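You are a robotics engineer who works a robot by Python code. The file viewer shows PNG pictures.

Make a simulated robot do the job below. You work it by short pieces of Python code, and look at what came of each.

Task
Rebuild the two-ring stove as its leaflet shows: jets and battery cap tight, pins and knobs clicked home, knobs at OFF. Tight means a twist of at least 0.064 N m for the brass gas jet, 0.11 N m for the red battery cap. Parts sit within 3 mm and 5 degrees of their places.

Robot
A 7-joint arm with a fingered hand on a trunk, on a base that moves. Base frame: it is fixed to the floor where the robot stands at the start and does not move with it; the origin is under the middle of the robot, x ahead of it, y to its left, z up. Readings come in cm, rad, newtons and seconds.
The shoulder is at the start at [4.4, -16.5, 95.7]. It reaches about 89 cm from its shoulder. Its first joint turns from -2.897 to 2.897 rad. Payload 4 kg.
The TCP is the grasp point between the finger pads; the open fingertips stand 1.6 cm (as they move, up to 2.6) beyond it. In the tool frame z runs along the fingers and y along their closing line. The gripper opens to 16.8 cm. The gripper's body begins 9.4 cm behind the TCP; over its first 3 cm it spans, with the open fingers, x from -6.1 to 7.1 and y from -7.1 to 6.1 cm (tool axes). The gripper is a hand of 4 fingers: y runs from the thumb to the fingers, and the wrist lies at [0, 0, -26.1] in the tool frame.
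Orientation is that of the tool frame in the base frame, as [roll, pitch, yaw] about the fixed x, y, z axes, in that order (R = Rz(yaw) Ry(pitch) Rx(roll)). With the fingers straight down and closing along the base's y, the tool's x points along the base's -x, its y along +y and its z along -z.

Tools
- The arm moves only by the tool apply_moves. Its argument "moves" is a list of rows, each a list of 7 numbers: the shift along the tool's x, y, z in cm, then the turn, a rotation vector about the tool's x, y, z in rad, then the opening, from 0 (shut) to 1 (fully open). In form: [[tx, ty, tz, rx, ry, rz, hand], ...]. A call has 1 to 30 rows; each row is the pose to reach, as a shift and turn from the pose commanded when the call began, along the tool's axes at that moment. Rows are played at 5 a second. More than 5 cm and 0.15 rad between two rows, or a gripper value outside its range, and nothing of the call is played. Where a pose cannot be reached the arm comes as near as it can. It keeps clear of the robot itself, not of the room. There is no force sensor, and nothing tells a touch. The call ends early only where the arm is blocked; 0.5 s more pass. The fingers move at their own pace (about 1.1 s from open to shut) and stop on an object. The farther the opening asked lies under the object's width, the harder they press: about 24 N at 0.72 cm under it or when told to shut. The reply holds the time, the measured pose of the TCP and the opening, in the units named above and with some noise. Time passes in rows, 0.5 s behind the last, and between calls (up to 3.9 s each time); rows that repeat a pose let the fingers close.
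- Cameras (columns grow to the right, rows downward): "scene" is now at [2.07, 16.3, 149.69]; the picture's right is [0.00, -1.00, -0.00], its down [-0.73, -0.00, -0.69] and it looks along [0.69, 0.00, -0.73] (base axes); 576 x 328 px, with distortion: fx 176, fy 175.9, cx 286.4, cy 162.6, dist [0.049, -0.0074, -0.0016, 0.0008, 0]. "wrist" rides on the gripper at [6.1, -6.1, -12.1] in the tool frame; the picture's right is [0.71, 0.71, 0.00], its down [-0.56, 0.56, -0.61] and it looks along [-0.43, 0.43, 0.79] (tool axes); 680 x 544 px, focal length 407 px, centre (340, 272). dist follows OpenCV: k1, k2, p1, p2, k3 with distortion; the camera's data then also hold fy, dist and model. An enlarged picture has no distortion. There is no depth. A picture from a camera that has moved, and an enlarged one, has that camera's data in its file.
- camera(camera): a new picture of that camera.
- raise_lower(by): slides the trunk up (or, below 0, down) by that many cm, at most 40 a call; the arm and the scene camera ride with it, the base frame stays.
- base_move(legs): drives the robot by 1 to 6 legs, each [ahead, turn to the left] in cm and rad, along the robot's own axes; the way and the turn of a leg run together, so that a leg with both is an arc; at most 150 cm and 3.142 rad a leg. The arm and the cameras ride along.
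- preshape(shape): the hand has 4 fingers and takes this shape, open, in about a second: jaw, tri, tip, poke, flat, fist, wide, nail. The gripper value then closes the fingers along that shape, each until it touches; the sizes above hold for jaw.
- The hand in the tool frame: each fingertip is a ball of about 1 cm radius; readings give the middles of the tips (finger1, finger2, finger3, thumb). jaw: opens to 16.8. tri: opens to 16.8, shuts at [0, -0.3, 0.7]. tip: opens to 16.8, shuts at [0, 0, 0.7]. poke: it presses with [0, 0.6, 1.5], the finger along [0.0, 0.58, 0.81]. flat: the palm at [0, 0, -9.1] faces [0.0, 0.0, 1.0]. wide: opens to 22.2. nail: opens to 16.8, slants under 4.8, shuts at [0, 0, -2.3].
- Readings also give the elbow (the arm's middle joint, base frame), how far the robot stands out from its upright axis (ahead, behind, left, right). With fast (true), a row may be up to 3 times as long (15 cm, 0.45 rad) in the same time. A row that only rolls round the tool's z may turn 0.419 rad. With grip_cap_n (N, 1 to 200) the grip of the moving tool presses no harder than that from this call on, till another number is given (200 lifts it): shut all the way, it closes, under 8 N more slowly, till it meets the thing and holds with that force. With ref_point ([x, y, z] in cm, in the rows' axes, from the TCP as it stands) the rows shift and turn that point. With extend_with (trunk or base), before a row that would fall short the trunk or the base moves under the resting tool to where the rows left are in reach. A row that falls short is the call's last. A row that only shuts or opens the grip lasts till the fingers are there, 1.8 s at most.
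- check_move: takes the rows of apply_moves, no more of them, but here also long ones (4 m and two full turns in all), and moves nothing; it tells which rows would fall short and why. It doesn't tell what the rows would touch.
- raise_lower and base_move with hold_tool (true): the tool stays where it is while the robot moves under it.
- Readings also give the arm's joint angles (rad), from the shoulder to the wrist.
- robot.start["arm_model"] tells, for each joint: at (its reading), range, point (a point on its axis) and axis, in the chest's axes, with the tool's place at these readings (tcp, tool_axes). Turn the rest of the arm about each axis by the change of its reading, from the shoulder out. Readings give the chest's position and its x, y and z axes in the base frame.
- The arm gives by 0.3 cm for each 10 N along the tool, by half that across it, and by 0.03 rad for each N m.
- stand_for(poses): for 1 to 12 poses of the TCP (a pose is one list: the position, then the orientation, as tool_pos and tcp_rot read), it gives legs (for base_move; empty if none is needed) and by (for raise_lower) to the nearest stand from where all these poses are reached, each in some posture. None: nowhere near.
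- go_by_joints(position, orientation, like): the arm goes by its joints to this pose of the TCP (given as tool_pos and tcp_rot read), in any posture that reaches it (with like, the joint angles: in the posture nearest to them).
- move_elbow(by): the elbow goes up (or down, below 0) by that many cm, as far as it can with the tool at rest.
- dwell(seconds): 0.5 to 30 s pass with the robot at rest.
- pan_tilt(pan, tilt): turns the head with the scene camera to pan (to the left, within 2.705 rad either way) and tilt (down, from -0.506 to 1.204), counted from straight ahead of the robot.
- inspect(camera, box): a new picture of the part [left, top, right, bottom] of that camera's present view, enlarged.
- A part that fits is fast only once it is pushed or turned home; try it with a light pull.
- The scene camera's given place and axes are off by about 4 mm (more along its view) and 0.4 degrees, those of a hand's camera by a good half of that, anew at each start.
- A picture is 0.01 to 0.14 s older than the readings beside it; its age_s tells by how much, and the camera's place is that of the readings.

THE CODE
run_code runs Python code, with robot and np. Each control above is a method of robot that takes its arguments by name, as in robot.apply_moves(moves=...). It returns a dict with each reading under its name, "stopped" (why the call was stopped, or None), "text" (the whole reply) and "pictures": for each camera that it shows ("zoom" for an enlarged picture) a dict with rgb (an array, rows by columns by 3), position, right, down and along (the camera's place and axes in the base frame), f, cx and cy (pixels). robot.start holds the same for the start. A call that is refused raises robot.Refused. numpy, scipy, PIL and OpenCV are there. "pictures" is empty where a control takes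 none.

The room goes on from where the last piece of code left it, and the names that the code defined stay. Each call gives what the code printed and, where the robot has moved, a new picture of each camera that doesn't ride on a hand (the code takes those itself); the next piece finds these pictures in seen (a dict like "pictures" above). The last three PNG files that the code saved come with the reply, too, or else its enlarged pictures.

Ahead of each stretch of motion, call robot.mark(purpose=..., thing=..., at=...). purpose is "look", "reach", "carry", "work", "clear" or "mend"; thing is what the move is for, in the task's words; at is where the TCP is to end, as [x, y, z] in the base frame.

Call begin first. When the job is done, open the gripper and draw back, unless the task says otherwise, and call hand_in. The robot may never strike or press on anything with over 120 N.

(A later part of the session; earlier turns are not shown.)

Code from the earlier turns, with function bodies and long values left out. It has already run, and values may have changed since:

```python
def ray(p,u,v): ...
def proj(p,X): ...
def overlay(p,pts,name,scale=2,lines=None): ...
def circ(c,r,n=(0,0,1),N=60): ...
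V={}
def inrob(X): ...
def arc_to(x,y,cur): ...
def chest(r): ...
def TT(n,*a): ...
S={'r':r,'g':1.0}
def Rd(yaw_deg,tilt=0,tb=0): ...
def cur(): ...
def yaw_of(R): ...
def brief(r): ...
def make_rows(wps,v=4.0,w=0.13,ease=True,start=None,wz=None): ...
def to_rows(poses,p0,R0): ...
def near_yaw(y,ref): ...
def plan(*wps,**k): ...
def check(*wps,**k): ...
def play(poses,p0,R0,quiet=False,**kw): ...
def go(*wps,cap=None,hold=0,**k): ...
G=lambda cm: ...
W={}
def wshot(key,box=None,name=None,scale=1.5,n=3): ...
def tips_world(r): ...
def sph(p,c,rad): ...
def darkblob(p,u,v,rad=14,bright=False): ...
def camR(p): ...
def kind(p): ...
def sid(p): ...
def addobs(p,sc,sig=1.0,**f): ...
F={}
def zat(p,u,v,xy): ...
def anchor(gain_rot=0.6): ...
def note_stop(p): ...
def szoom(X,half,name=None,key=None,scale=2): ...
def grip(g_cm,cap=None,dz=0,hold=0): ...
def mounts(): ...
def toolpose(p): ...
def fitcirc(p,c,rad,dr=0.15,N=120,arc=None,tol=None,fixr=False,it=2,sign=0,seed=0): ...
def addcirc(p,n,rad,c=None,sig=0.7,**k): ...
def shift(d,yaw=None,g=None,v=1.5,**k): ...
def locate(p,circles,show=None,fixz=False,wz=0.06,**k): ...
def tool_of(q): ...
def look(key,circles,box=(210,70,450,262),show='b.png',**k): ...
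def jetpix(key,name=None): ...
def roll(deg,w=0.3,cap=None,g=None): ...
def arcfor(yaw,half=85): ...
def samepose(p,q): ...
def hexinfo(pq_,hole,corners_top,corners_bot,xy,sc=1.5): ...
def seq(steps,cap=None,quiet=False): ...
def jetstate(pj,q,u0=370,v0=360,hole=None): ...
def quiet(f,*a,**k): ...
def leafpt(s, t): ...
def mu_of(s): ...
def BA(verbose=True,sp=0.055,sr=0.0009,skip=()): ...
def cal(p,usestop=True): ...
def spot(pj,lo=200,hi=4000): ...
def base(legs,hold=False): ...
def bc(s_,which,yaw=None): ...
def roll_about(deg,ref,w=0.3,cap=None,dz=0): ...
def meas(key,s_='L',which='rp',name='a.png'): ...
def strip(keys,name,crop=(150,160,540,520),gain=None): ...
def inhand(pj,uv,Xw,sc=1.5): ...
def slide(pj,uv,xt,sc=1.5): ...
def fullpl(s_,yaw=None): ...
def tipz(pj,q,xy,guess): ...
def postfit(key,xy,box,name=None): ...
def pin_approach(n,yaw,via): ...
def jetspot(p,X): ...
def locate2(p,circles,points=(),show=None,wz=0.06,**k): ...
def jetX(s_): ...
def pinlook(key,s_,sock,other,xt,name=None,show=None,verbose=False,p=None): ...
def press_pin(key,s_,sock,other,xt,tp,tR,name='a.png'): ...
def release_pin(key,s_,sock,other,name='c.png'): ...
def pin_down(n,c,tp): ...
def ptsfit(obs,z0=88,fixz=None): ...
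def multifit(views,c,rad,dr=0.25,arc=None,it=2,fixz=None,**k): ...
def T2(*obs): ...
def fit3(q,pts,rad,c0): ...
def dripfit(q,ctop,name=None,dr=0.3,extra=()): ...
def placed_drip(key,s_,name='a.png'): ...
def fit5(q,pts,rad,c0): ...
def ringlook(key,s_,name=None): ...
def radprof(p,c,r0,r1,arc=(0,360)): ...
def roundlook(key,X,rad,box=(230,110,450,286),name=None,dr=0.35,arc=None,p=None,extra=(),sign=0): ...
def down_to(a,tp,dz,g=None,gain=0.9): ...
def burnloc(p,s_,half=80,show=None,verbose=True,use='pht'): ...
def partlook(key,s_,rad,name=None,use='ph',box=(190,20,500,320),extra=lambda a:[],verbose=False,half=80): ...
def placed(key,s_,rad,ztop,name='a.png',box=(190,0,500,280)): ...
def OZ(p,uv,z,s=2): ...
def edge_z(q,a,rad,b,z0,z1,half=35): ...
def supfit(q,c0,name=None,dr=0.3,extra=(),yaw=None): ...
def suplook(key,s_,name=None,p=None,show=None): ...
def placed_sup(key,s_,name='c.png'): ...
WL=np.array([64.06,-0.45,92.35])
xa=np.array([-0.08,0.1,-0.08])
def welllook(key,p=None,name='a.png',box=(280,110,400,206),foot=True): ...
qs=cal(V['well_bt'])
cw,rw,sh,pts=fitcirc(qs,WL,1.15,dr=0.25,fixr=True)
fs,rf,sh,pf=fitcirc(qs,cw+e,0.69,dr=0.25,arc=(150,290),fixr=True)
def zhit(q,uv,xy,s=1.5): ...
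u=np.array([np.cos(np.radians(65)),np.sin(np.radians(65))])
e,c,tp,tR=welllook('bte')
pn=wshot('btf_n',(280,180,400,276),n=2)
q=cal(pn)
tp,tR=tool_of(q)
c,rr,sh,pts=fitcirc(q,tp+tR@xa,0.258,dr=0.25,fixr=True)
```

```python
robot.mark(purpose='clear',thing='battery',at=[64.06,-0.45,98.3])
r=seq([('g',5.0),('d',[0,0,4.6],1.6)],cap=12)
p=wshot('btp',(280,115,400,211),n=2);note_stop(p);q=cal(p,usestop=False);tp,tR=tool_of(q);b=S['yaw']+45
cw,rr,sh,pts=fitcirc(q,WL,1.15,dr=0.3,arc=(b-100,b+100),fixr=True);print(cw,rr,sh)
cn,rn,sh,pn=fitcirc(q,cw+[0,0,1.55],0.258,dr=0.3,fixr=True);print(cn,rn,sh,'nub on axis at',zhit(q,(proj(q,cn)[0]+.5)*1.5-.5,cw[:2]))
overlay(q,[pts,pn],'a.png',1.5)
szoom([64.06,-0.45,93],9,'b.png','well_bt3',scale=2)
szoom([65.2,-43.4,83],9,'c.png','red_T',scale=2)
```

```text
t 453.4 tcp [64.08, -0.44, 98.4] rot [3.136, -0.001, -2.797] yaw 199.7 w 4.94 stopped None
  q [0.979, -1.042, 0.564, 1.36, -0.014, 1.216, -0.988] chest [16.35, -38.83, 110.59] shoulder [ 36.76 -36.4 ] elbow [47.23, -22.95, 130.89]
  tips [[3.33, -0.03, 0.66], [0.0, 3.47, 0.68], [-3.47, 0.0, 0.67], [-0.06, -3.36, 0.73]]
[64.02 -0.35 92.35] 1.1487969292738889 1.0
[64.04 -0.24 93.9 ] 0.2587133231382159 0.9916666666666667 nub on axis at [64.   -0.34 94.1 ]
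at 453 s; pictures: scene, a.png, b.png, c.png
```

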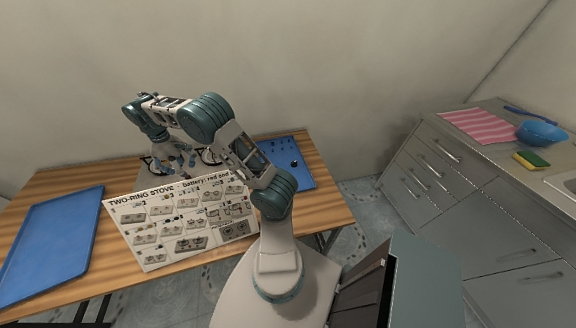

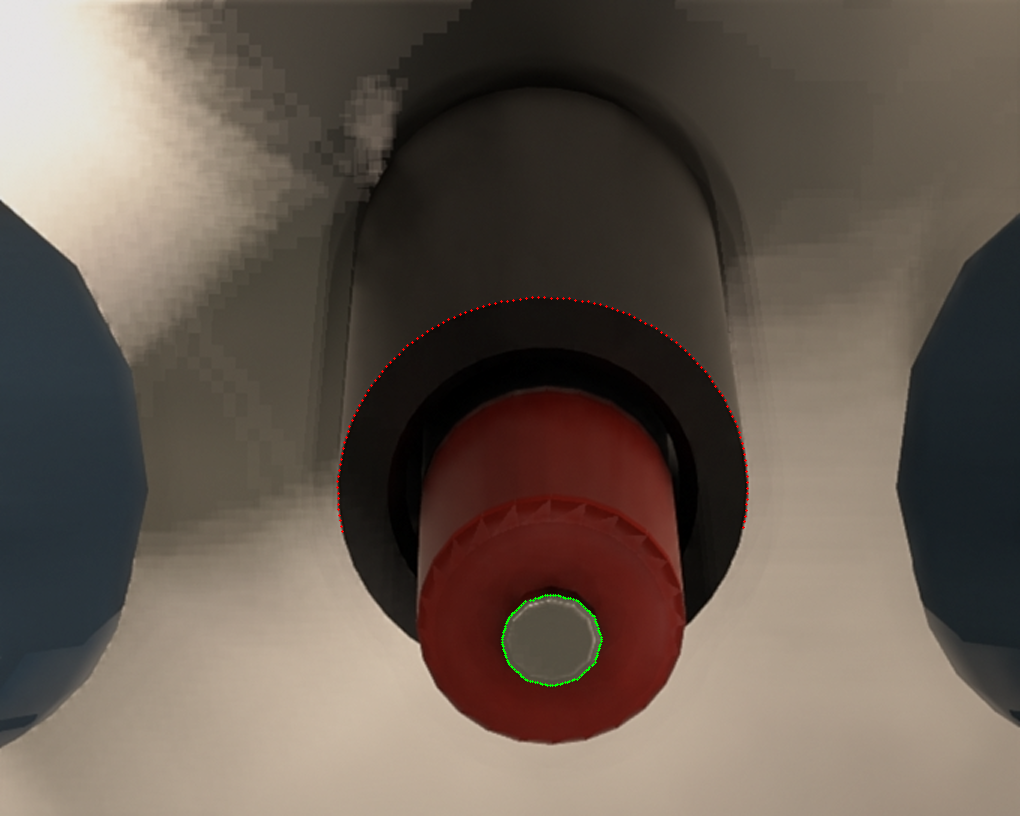

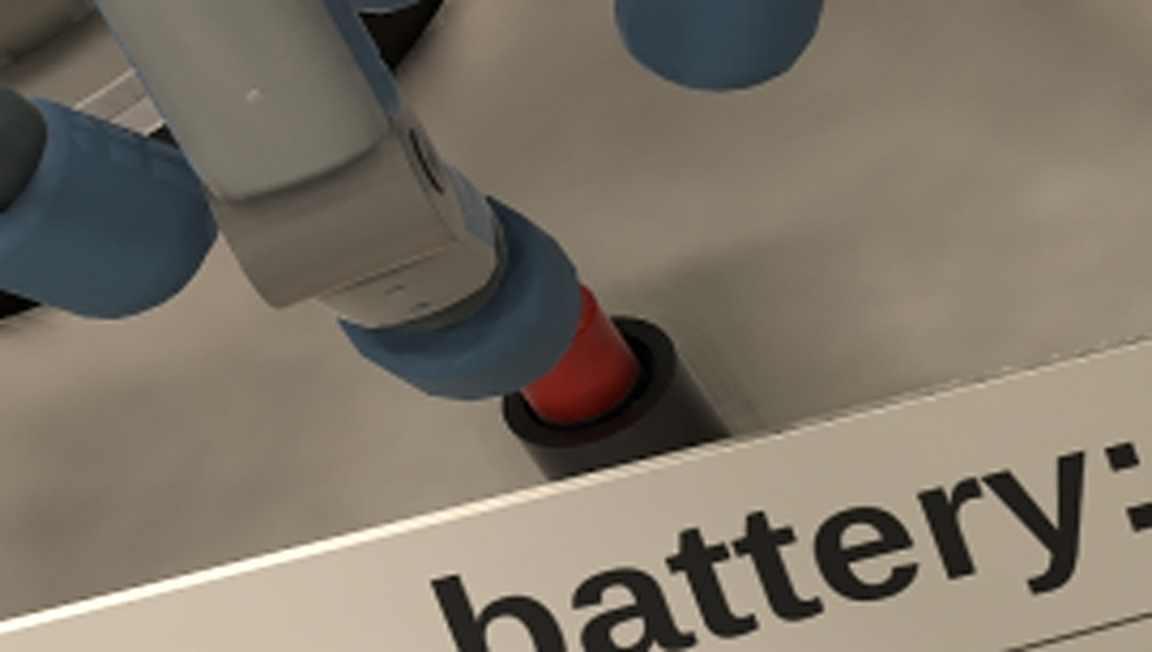

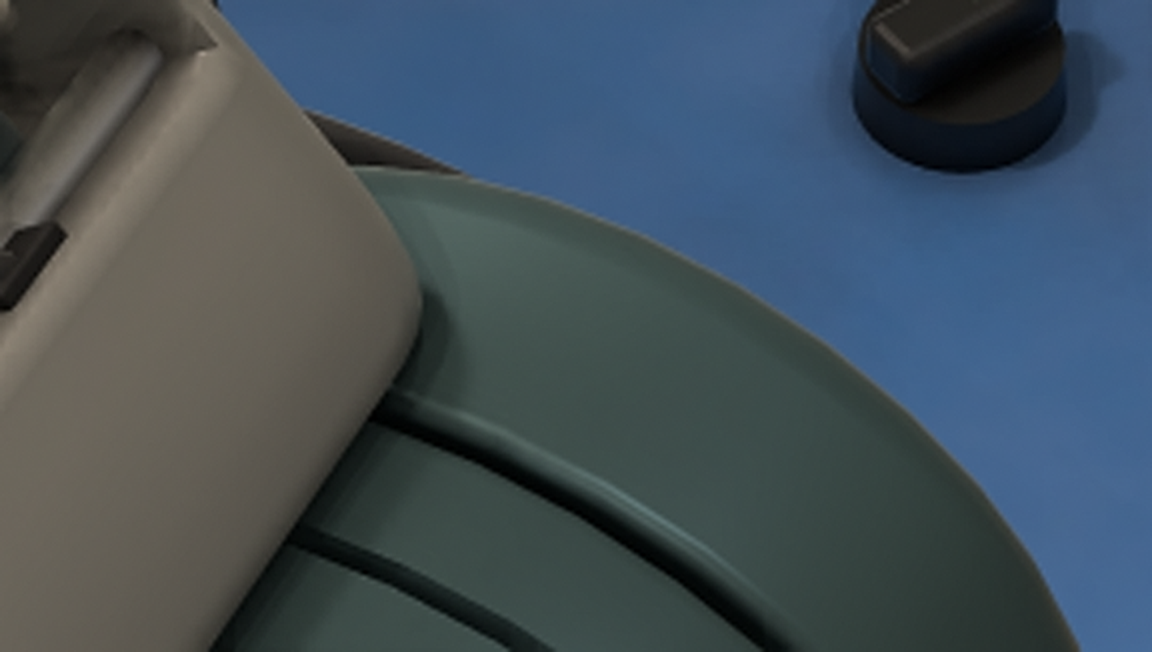

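```python
p=szoom(np.array(S['r']['tool_pos'])+[-2,-4,14],34,None,'handT');q=cal(p);tp,tR=tool_of(cal(W['btp']))
cam=tp+tR@np.array([6.1,-6.1,-12.1])
overlay(q,[circ(np.r_[tp[:2],cam[2]],11,N=120),circ(np.r_[tp[:2],cam[2]],13,N=120),sph(cam,0.3) if 'sph' in globals() else [cam]],'b.png',2)
rc=F['red']+[0,0,0.05]
robot.mark(purpose='reach',thing='battery cap',at=[float(rc[0]),float(rc[1]),83.6])
r=go(([65,-5,100],201,G(5.2)),([68,-22,99.5],207,G(5.2)),([66.3,-39,94],214,G(5.2)),([rc[0],rc[1],88.3],215,G(5.2)))
p=wshot('rca',(255,120,425,256),'a.png',n=2);note_stop(p);print(radprof(p,rc,0.9,2.0))
```

```text
Traceback (most recent call last):
  File "code198", line 3, in <module>
    overlay(q,[circ(np.r_[tp[:2],cam[2]],11,N=120),circ(np.r_[tp[:2],cam[2]],13,N=120),sph(cam,0.3) if 'sph' in globals() else [cam]],'b.png',2)
                                                                                       ~~~^^^^^^^^^
TypeError: sph() missing 1 required positional argument: 'rad'
at 453 s; pictures: 1155_zoom.png, 1156_zoom.png, 1157_zoom.png
```

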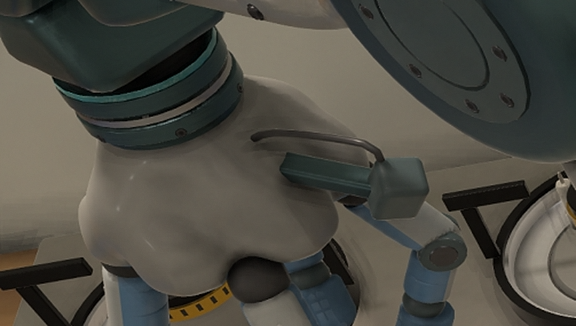

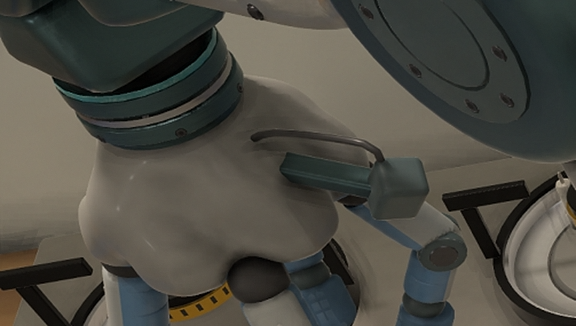

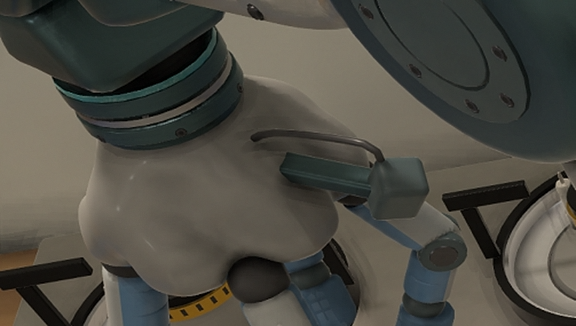

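```python
overlay(q,[circ(np.r_[tp[:2],cam[2]+1],11,N=120),circ(np.r_[tp[:2],cam[2]+1],13,N=120),np.array([cam])],'b.png',2)
rc=F['red']+[0,0,0.05]
robot.mark(purpose='reach',thing='battery cap',at=[float(rc[0]),float(rc[1]),83.6])
r=go(([65,-5,100],201,G(5.2)),([68,-22,99.5],207,G(5.2)),([66.3,-39,94],214,G(5.2)),([rc[0],rc[1],88.3],215,G(5.2)))
p=wshot('rca',(255,120,425,256),'a.png',n=2);note_stop(p);print(radprof(p,rc,0.9,2.0))
```

```text
t 456.4 tcp [65.15, -43.32, 88.12] rot [3.138, -0.002, -2.529] yaw 215.1 w 5.12 stopped None
  q [1.834, -1.114, 0.424, 1.983, -0.003, 0.738, -2.049] chest [16.36, -38.82, 110.58] shoulder [ 29.53 -48.1 ] elbow [43.46, -46.15, 133.21]
  tips [[3.47, 0.02, 0.67], [0.0, 3.59, 0.66], [-3.48, -0.05, 0.68], [-0.04, -3.49, 0.66]]
[(np.float64(1.32), np.float64(10.5)), (np.float64(1.52), np.float64(13.3)), (np.float64(1.66), np.float64(9.1))]
at 456 s; pictures: scene, b.png, a.png
```

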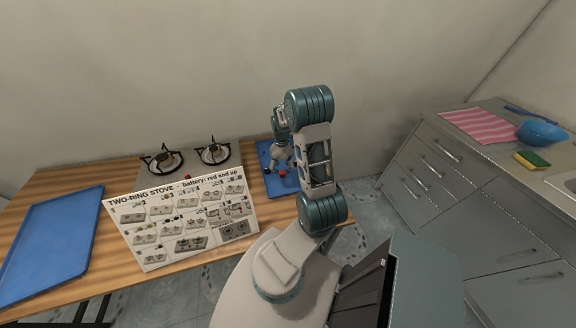

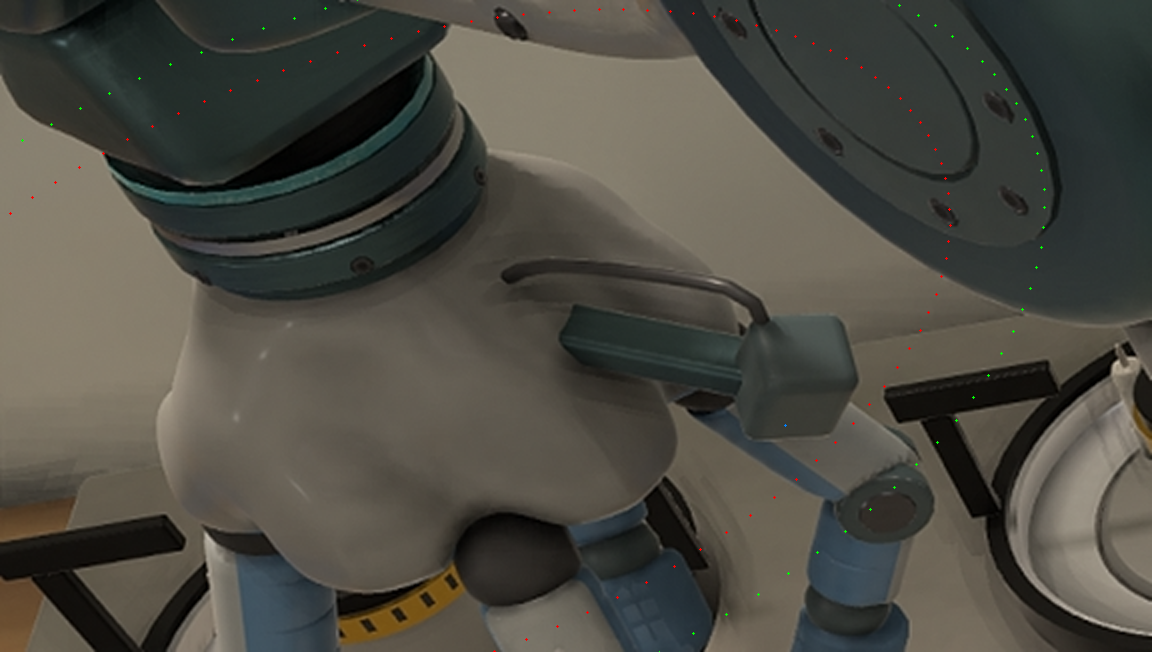

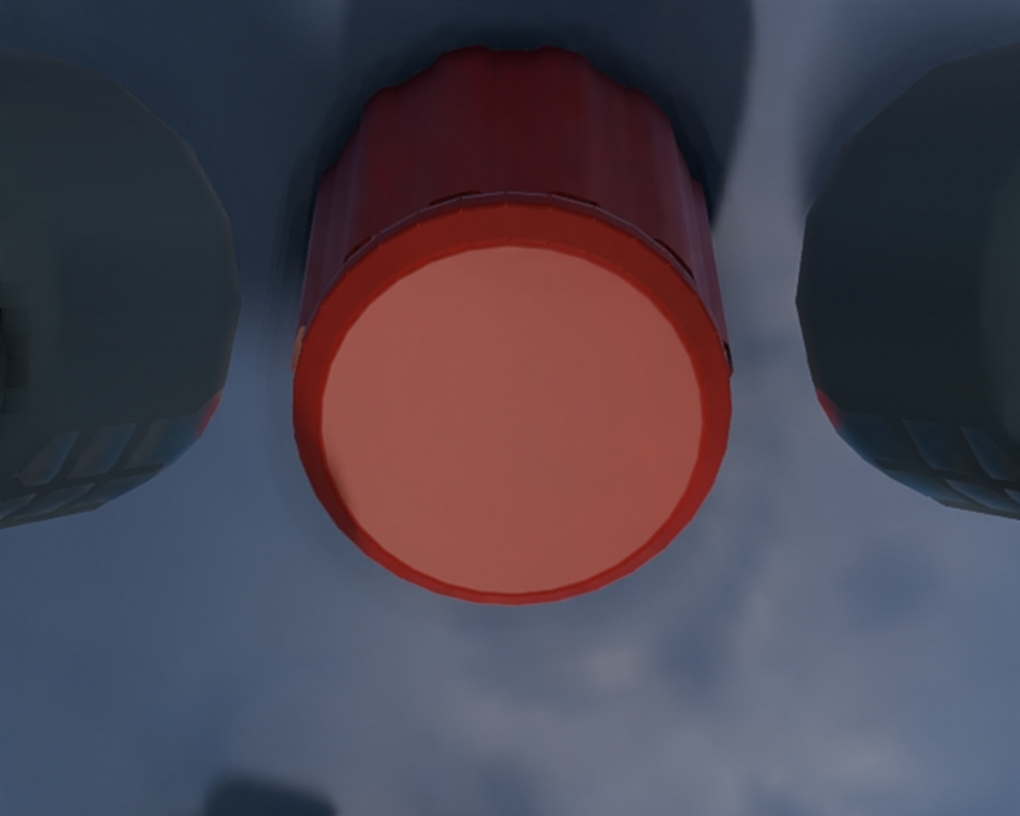

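```python
q=cal(p);tp,tR=tool_of(q)
c,rr,sh,pts=fitcirc(q,rc+[0,0,0.08],1.38,dr=0.15);print(c,rr,sh,c-tp)
c2,r2,sh,pts2=fitcirc(q,c-[0,0,0.2],1.6,dr=0.1,arc=(0,160));print(c2,r2,sh)
print('wall',edge_z(q,c,1.62,260,0.1,3.8,half=20))
down_to(c,tp,-0.55,gain=0.7)
p=wshot('rcb',(250,175,430,319),n=2);note_stop(p);q2=cal(p);tp2,tR2=tool_of(q2)
cb,rb,sh,pts=fitcirc(q2,c,rr,dr=0.25,fixr=True);print(cb,rb,sh,cb-tp2);overlay(q2,[pts],'a.png',1.5)
```

```text
[ 65.17 -43.39  84.09] 1.3828106041888888 1.0 [ 0.05 -0.01 -4.07]
[ 65.17 -43.39  83.89] 1.6070384506157163 1.0
wall [(0.14, 6.99), (0.34, 7.27), (0.4, 11.64), (0.48, 4.42), (3.32, 2.71), (3.5, 3.54)]
t 457.7 tcp [65.09, -43.32, 83.59] rot [3.141, 0.0, -2.53] yaw 215.0 w 5.12 stopped None
  q [1.82, -1.098, 0.541, 1.997, -0.002, 0.607, -2.051] chest [16.34, -38.83, 110.57] shoulder [ 29.7  -47.97] elbow [45.71, -45.73, 131.04]
  tips [[3.47, 0.02, 0.67], [0.0, 3.59, 0.66], [-3.48, -0.05, 0.68], [-0.04, -3.49, 0.66]]
[ 65.06 -43.36  84.09] 1.386459091394988 1.0 [-0.03 -0.01  0.46]
at 458 s; pictures: scene, a.png
```

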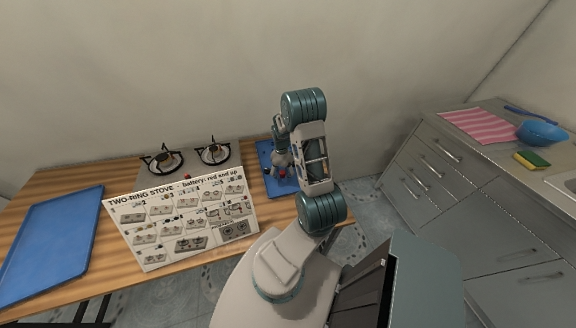

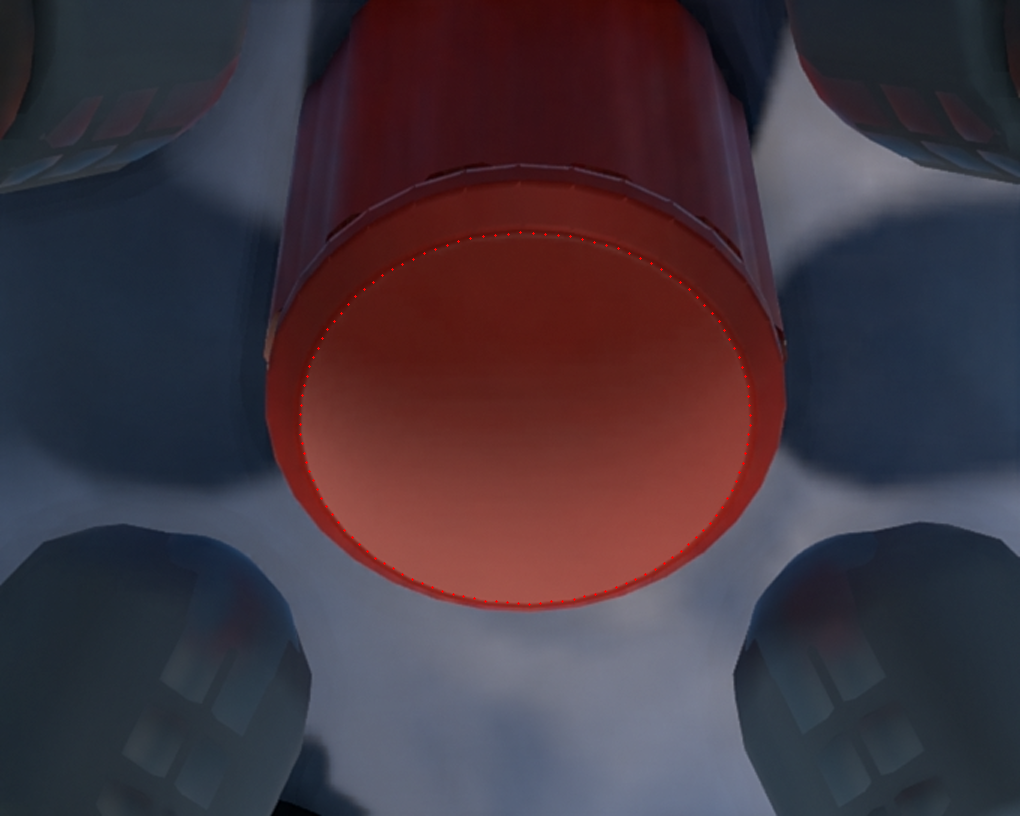

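```python
r=seq([('d',[0,0,-0.18]),('g',0),('h',1)],cap=12)
p=wshot('rcc',(250,175,430,319),n=2);note_stop(p);q=cal(p);tp,tR=tool_of(q)
cb,rb,sh,pts=fitcirc(q,cb,1.385,dr=0.25,fixr=True);xa=tR.T@(cb-tp);print(cb,rb,sh,xa);overlay(q,[pts],'b.png',1.5)
assert 2.4<r['grip_width']<3.6
WL=np.array([64.05,-0.41,92.35])
robot.mark(purpose='carry',thing='battery cap',at=[64.05,-0.41,94.5])
p0=S['cmd'][0].copy();yw=303;tg=np.r_[(WL-Rd(yw)@xa)[:2],97.4]
wp=[(p0+[0,0,2],215,0),(p0+[0.6,1.5,8],222,0),([67.5,-27,98.5],252,0),([65.5,-10,100],288,0),(tg+[0,-0.8,1.7],302,0),(tg,yw,0)]
r=go(*wp,v=3.6,cap=12)
p=wshot('rcd',(255,110,425,246),'a.png',n=2);note_stop(p)
```

```text
t 459.6 tcp [65.27, -43.38, 83.39] rot [3.141, 0.0, -2.53] yaw 215.0 w 2.45 stopped None
  q [1.82, -1.098, 0.545, 1.998, -0.002, 0.602, -2.051] chest [16.34, -38.83, 110.57] shoulder [ 29.7  -47.97] elbow [46.24, -45.83, 131.37]
  tips [[2.33, 0.03, 0.64], [0.04, 2.41, 0.63], [-2.15, -0.07, 0.53], [-0.02, -2.01, 0.74]]
[ 65.   -43.09  84.09] 1.3845743012968346 1.0083333333333333 [-0.01  0.29 -0.65]
t 463.3 tcp [64.35, -0.15, 97.69] rot [-3.141, 0.004, -0.992] yaw 303.2 w 2.42 stopped None
  q [1.054, -1.133, 0.63, 1.272, -0.016, 1.236, -2.775] chest [16.32, -38.84, 110.58] shoulder [ 36.53 -37.64] elbow [47.43, -23.07, 129.66]
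  tips [[2.33, 0.03, 0.64], [0.04, 2.41, 0.63], [-2.15, -0.07, 0.53], [-0.02, -2.01, 0.74]]
at 463 s; pictures: scene, b.png, a.png
```

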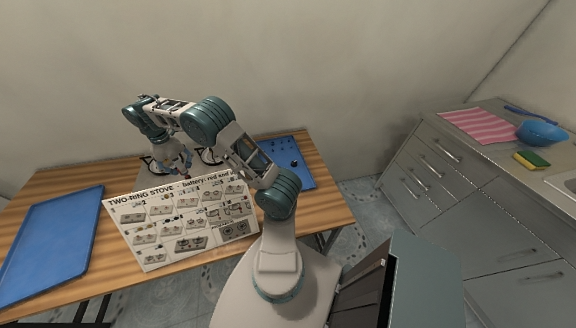

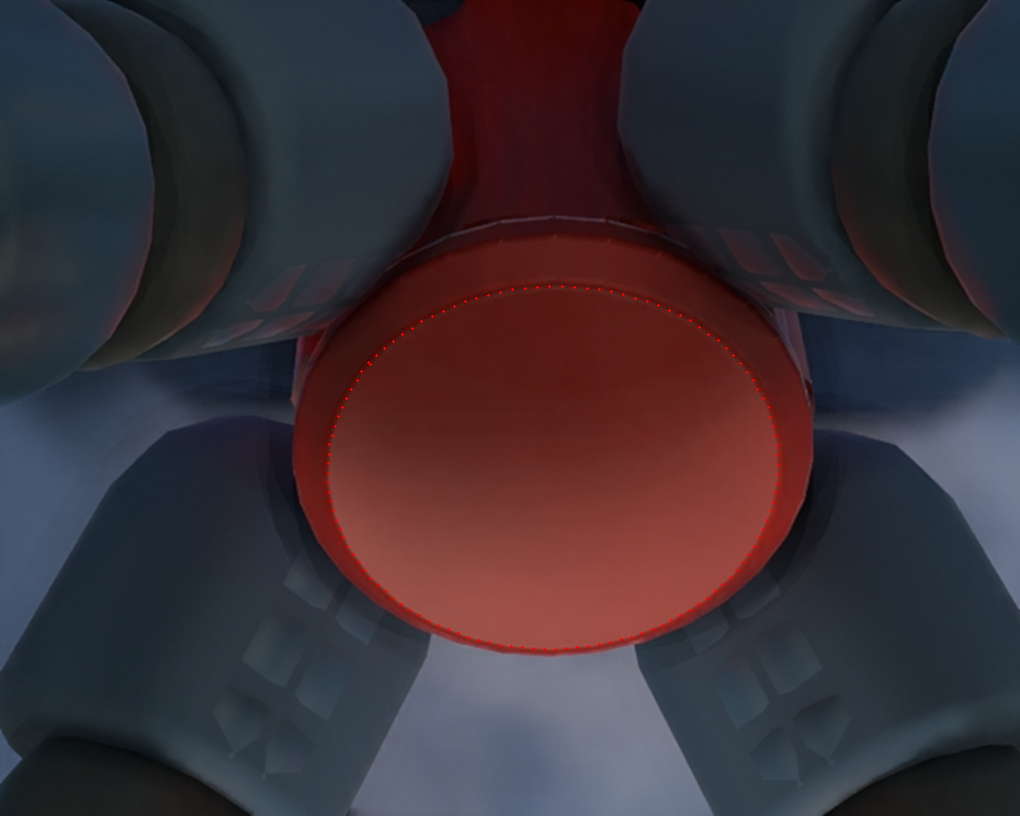

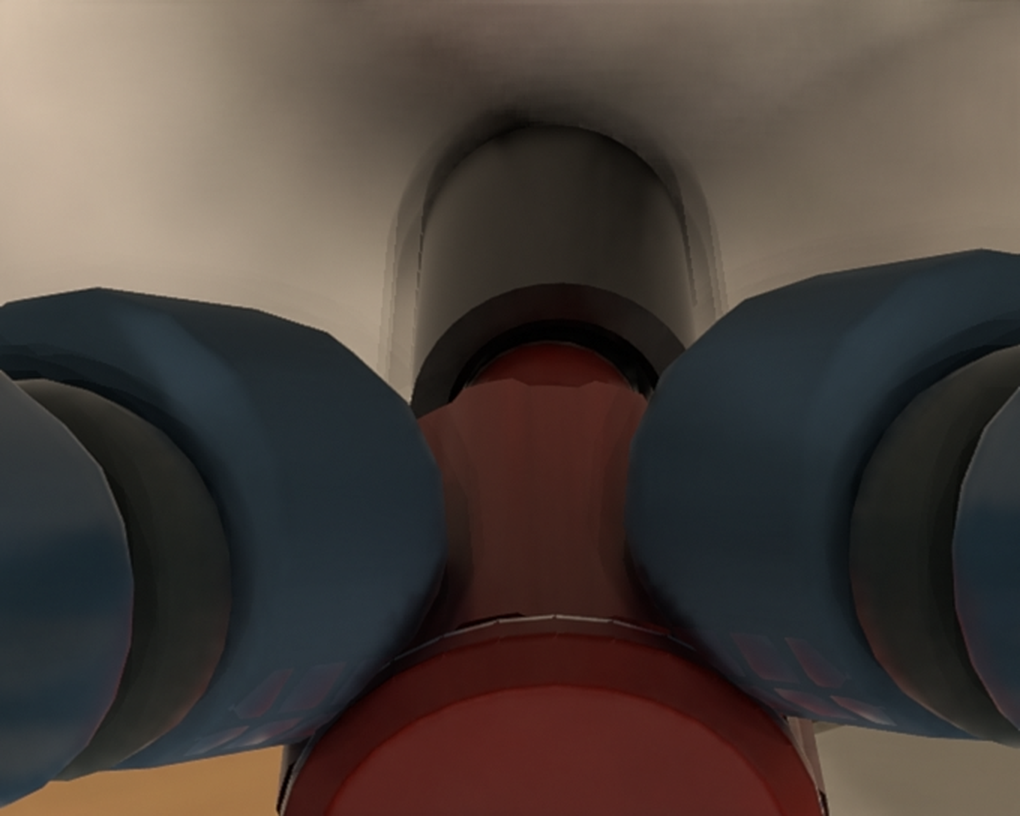

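```python
pn=wshot('rcd_n',(250,150,440,302),n=3);q=cal(pn,usestop=False);tp,tR=tool_of(q)
c,rr,sh,pts=fitcirc(q,tp+tR@xa,1.385,dr=0.2,fixr=True,N=240);print('top',tR.T@(c-tp),rr,sh);X5,tl,rms=fit5(q,pts,1.385,c);print(tR.T@(X5-tp),tl,rms)
b=S['yaw']+45
cf,rf,shf,pf=fitcirc(q,c-[0,0,3.2],1.63,dr=0.25,arc=(b-28,b+28),fixr=True);print('foot',cf-c,rf,shf)
overlay(q,[pts,pf,circ(c-[0,0,3.2],1.63,N=90),circ(c-[0,0,0.2],1.6,N=90)],'a.png',1.5)
q0=cal(W['rca']);c0,_,_,p0_=fitcirc(q0,[65.17,-43.39,84.09],1.385,dr=0.15,fixr=True,N=240);print('on tray',fit5(q0,p0_,1.385,c0))
overlay(q0,[circ(c0-[0,0,3.2],1.63,N=90),circ(c0-[0,0,0.2],1.6,N=90)],'c.png',1.5)
szoom([64.06,-0.45,95],9,'b.png','well_rc',scale=2)
```

```text
top [-0.01  0.26 -0.65] 1.396591108255555 0.7291666666666666
[ 0.04  0.22 -0.74] [ 0.34 -0.58] 0.003071443907937215
foot [ 0.12 -0.   -3.2 ] 1.6303027094787328 0.44166666666666665
on tray (array([ 65.17, -43.37,  84.05]), array([-0.15, -0.21]), np.float64(0.002192142133919687))
at 463 s; pictures: a.png, c.png, b.png
```

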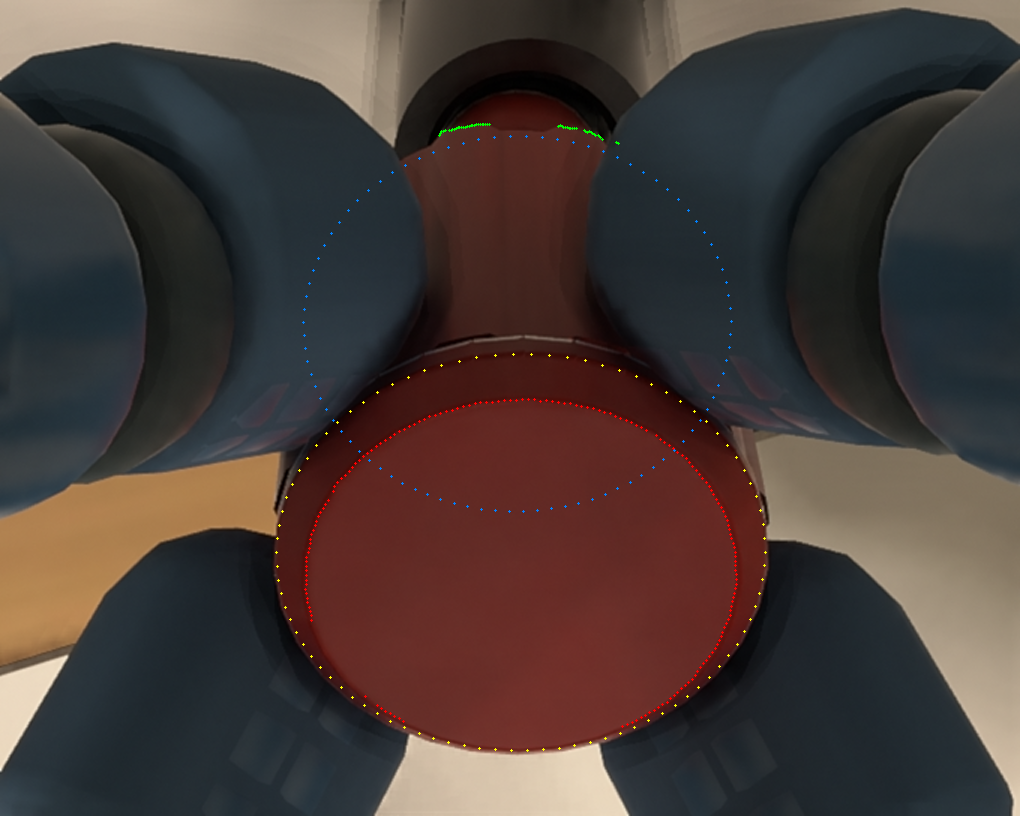

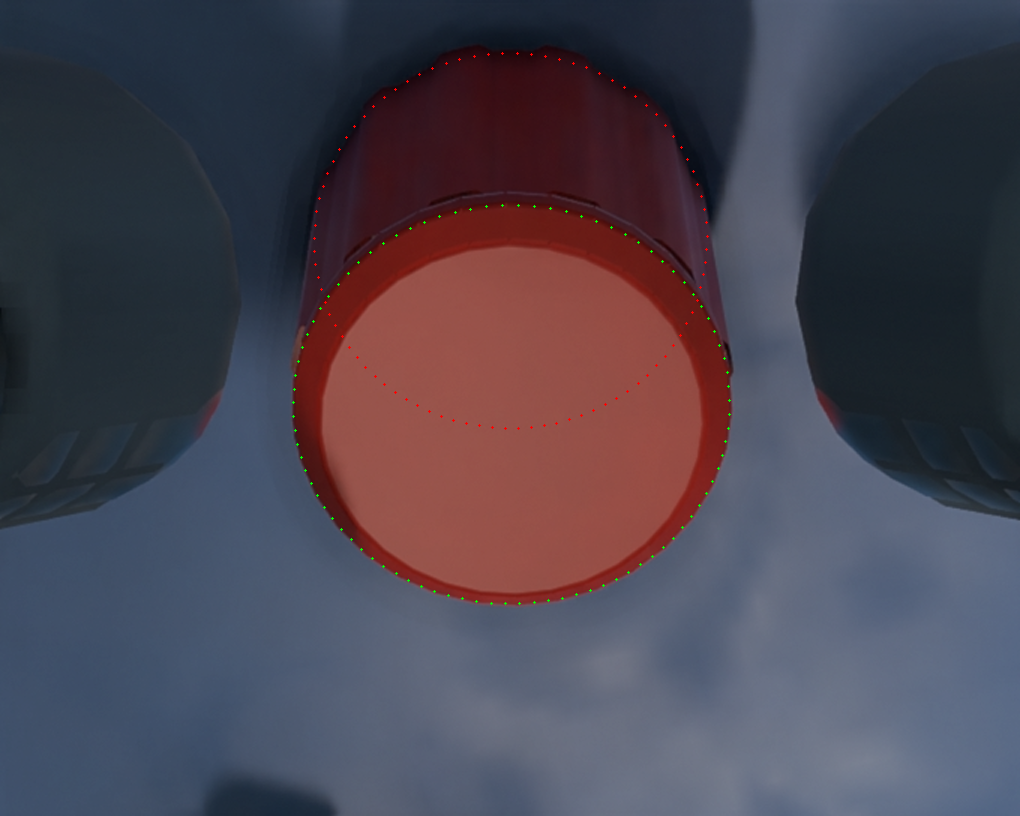

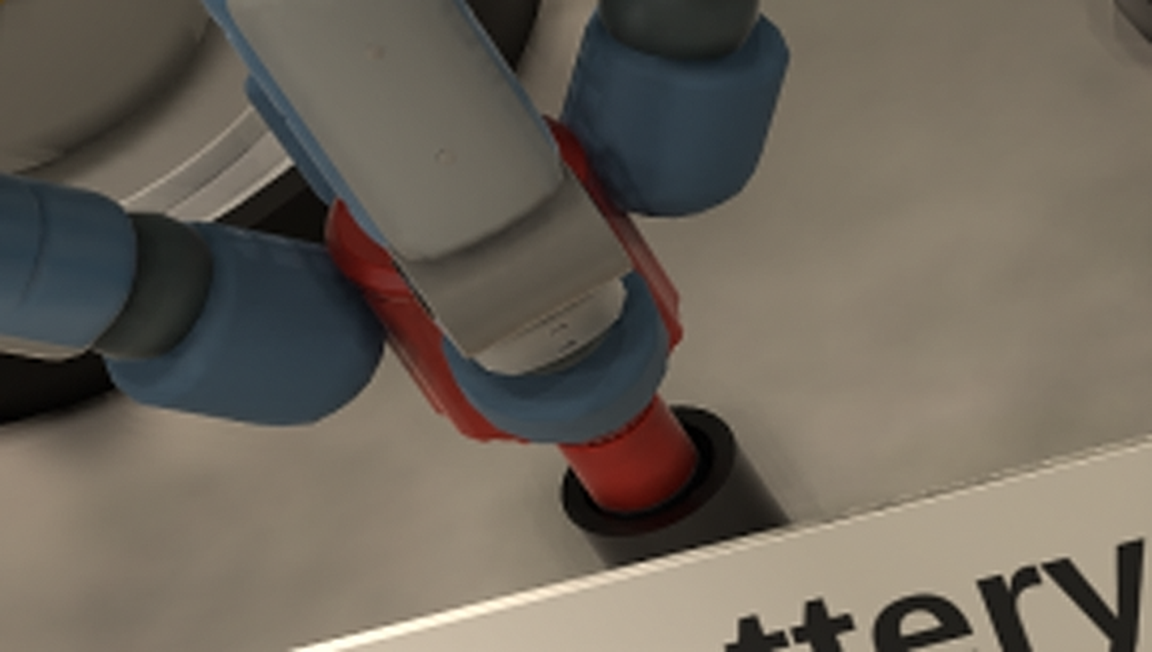

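```python
xa=np.array([0.0,0.25,-0.67]);xf=np.array([0.03,0.21,2.53])
def caplook(key,p=None,name='a.png',top=True,box=(255,110,425,246)):
    if p is None: p=wshot(key,box,n=2);note_stop(p)
    q=cal(p,usestop=False);tp,tR=tool_of(q);b=S['yaw']+45;L=[]
    cf,rf,shf,pf=fitcirc(q,np.r_[WL[:2],88.99],1.15,dr=0.3,arc=(b-70,b+70),fixr=True);L.append(pf);c=cf
    s='foot %s %.3f %.2f'%(cf.round(2),rf,shf)
    if top:
        c,rr,sh,pts=fitcirc(q,np.r_[cf[:2],WL[2]],1.15,dr=0.2,arc=(b-top,b+top),fixr=True);L.append(pts);s+=' top %s %.3f %.2f'%(c.round(2),rr,sh)
    f=tp+tR@xf;e=f-np.r_[c[:2],WL[2]];print(s,'| cap foot - well top',e.round(2),'act-cmd',(tp-S['cmd'][0]).round(2))
    overlay(q,L,name,1.5);return e,tp,tR
e,tp,tR=caplook('rcd',W['rcd'],name='b.png',top=60)
r=seq([('d',[-e[0]*0.8,-e[1]*0.8,-0.6],0.7),('d',[0,0,0.6-e[2]+0.6],0.7)],cap=12,quiet=True)
e,tp,tR=caplook('rce',top=False)
```

```text
foot [64.08 -0.44 88.99] 1.143 0.88 top [64.06 -0.44 92.35] 1.149 0.99 | cap foot - well top [0.02 0.12 2.81] act-cmd [-0.05  0.07  0.29]
foot [64.06 -0.45 88.99] 1.147 0.84 | cap foot - well top [-0.02  0.    0.44] act-cmd [-0.08  0.04  0.13]
at 465 s; pictures: scene, b.png, a.png
```

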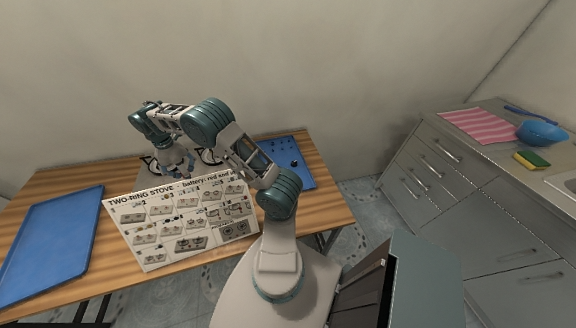

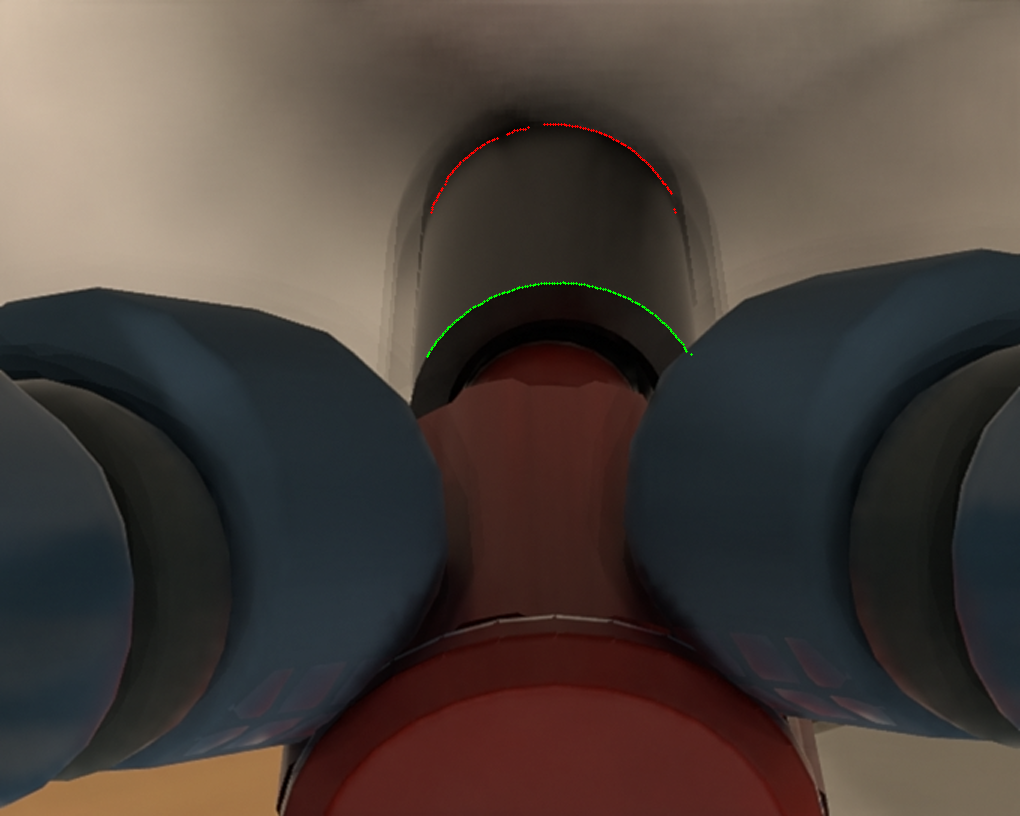

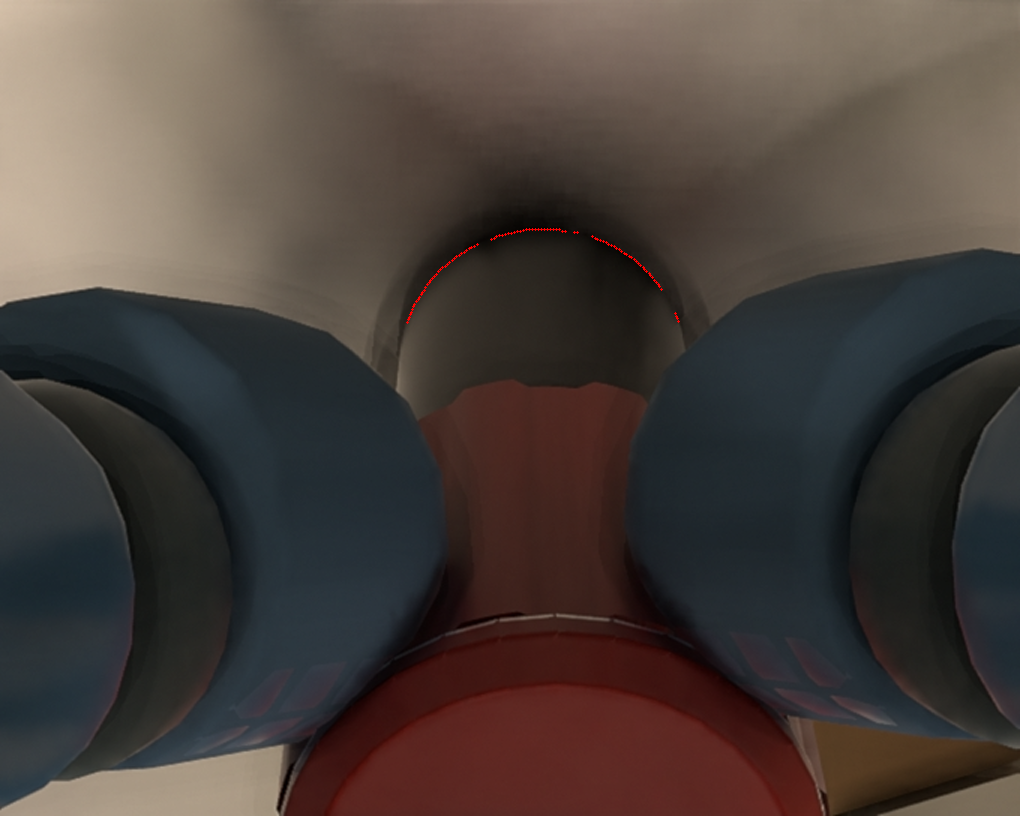

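```python
def capstate(key,name=None):
    p=wshot(key,(245,120,435,302),n=3);note_stop(p);q=cal(p,usestop=False);tp,tR=tool_of(q);b=S['yaw']+45
    c,rr,sh,pts=fitcirc(q,tp+tR@xa,1.385,dr=0.25,fixr=True,N=200);a,e=fit3(q,pts,1.385,c)
    print('cap top',a.round(2),'in hand',(tR.T@(a-tp)).round(2),'(z fixed',(tR.T@(c-tp)).round(2),') tilt',fit5(q,pts,1.385,a)[1].round(1),'| tool',tp.round(2),'act-cmd',(tp-S['cmd'][0]).round(2),'yaw act %.2f cmd %.2f'%(np.degrees(np.arctan2(tR[1,0],tR[0,0]))%360,S['yaw']%360))
    if name: overlay(q,[pts],name,1.5)
    return a,tp,tR
r=seq([('d',[0.01,0,-1.15],0.3)],cap=12)
a,tp,tR=capstate('rcf','a.png')
```

```text
t 465.9 tcp [64.28, -0.17, 94.3] rot [-3.139, 0.008, -0.995] yaw 303.0 w 2.46 stopped None
  q [1.073, -1.154, 0.672, 1.325, -0.012, 1.141, -2.775] chest [16.32, -38.84, 110.59] shoulder [ 36.46 -37.94] elbow [48.11, -22.62, 129.1]
  tips [[2.16, -0.04, 0.6], [0.04, 2.41, 0.63], [-2.15, -0.07, 0.53], [-0.02, -2.01, 0.74]]
cap top [64.08 -0.37 95.16] in hand [ 0.03  0.19 -0.8 ] (z fixed [-0.03  0.26 -0.67] ) tilt [ 0.4 -0.3] | tool [64.22 -0.23 94.35] act-cmd [-0.07  0.12  0.32] yaw act 303.00 cmd 303.00
at 466 s; pictures: scene, a.png
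```

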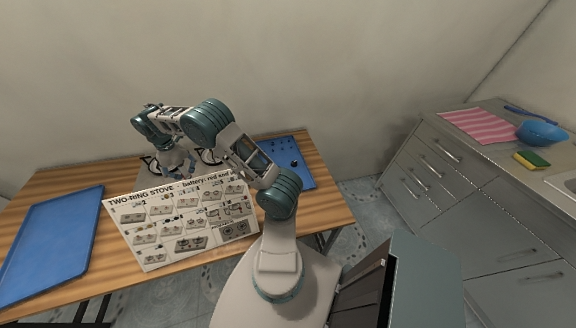

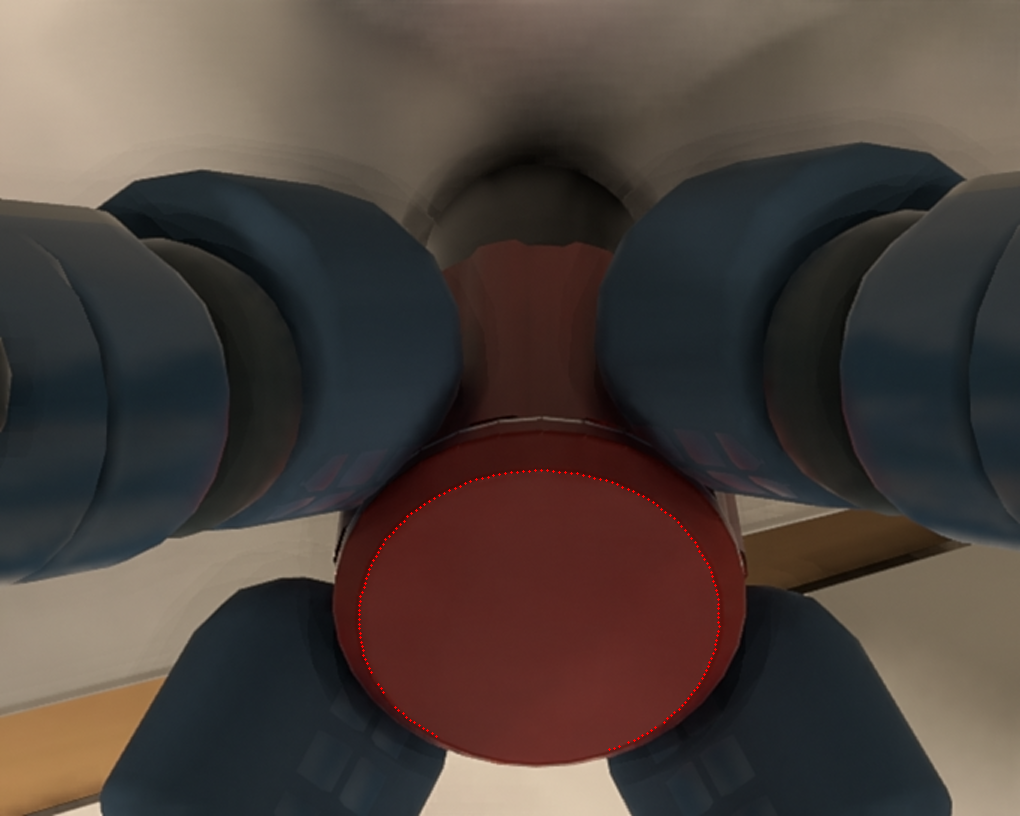

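```python
r=seq([('d',[0,0,-0.22],0.3)],cap=12)
a,tp,tR=capstate('rcg','a.png')
```

```text
t 466.7 tcp [64.28, -0.17, 94.26] rot [-3.14, 0.001, -0.996] yaw 302.9 w 2.45 stopped None
  q [1.068, -1.152, 0.674, 1.321, -0.002, 1.145, -2.78] chest [16.15, -38.91, 110.71] shoulder [ 36.31 -37.93] elbow [48.03, -22.88, 128.58]
  tips [[2.16, -0.04, 0.6], [0.04, 2.41, 0.63], [-2.15, -0.07, 0.53], [-0.02, -2.01, 0.74]]
cap top [64.08 -0.37 95.12] in hand [ 0.04  0.18 -0.84] (z fixed [-0.05  0.27 -0.67] ) tilt [ 0.4 -0.1] | tool [64.21 -0.24 94.28] act-cmd [-0.08  0.11  0.46] yaw act 302.95 cmd 303.00
at 467 s; pictures: scene, a.png
```

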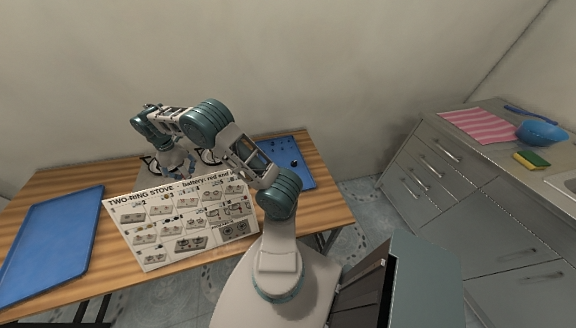

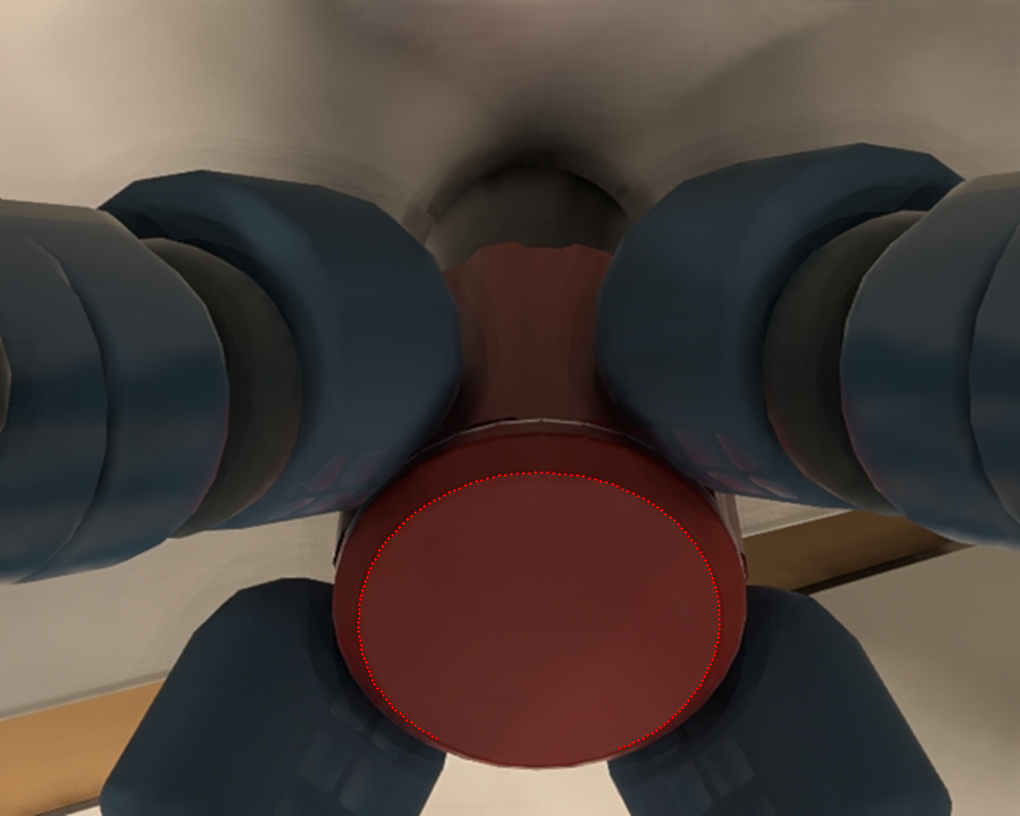

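```python
robot.mark(purpose='work',thing='battery cap',at=[64.05,-0.41,93.7])
r=roll_about(200,(0.02,0.21),w=0.3,cap=12)
a,tp,tR=capstate('rch','a.png')
```

```text
t 469.6 tcp [63.92, -0.47, 94.18] rot [3.141, -0.002, 1.799] yaw 103.1 w 2.45 stopped None
  q [0.935, -0.997, 0.581, 1.478, -0.005, 1.08, 0.689] chest [16.18, -38.88, 110.69] shoulder [ 36.67 -35.72] elbow [47.61, -21.93, 130.44]
  tips [[2.16, -0.04, 0.6], [0.02, 2.37, 0.64], [-2.15, -0.07, 0.53], [-0.02, -2.01, 0.74]]
cap top [63.94 -0.41 95.19] in hand [ 0.11  0.11 -0.99] (z fixed [-0.05  0.28 -0.67] ) tilt [-0.7 -0.2] | tool [63.86 -0.54 94.21] act-cmd [-0.07  0.01  0.39] yaw act 103.11 cmd 103.00
at 470 s; pictures: scene, a.png
```

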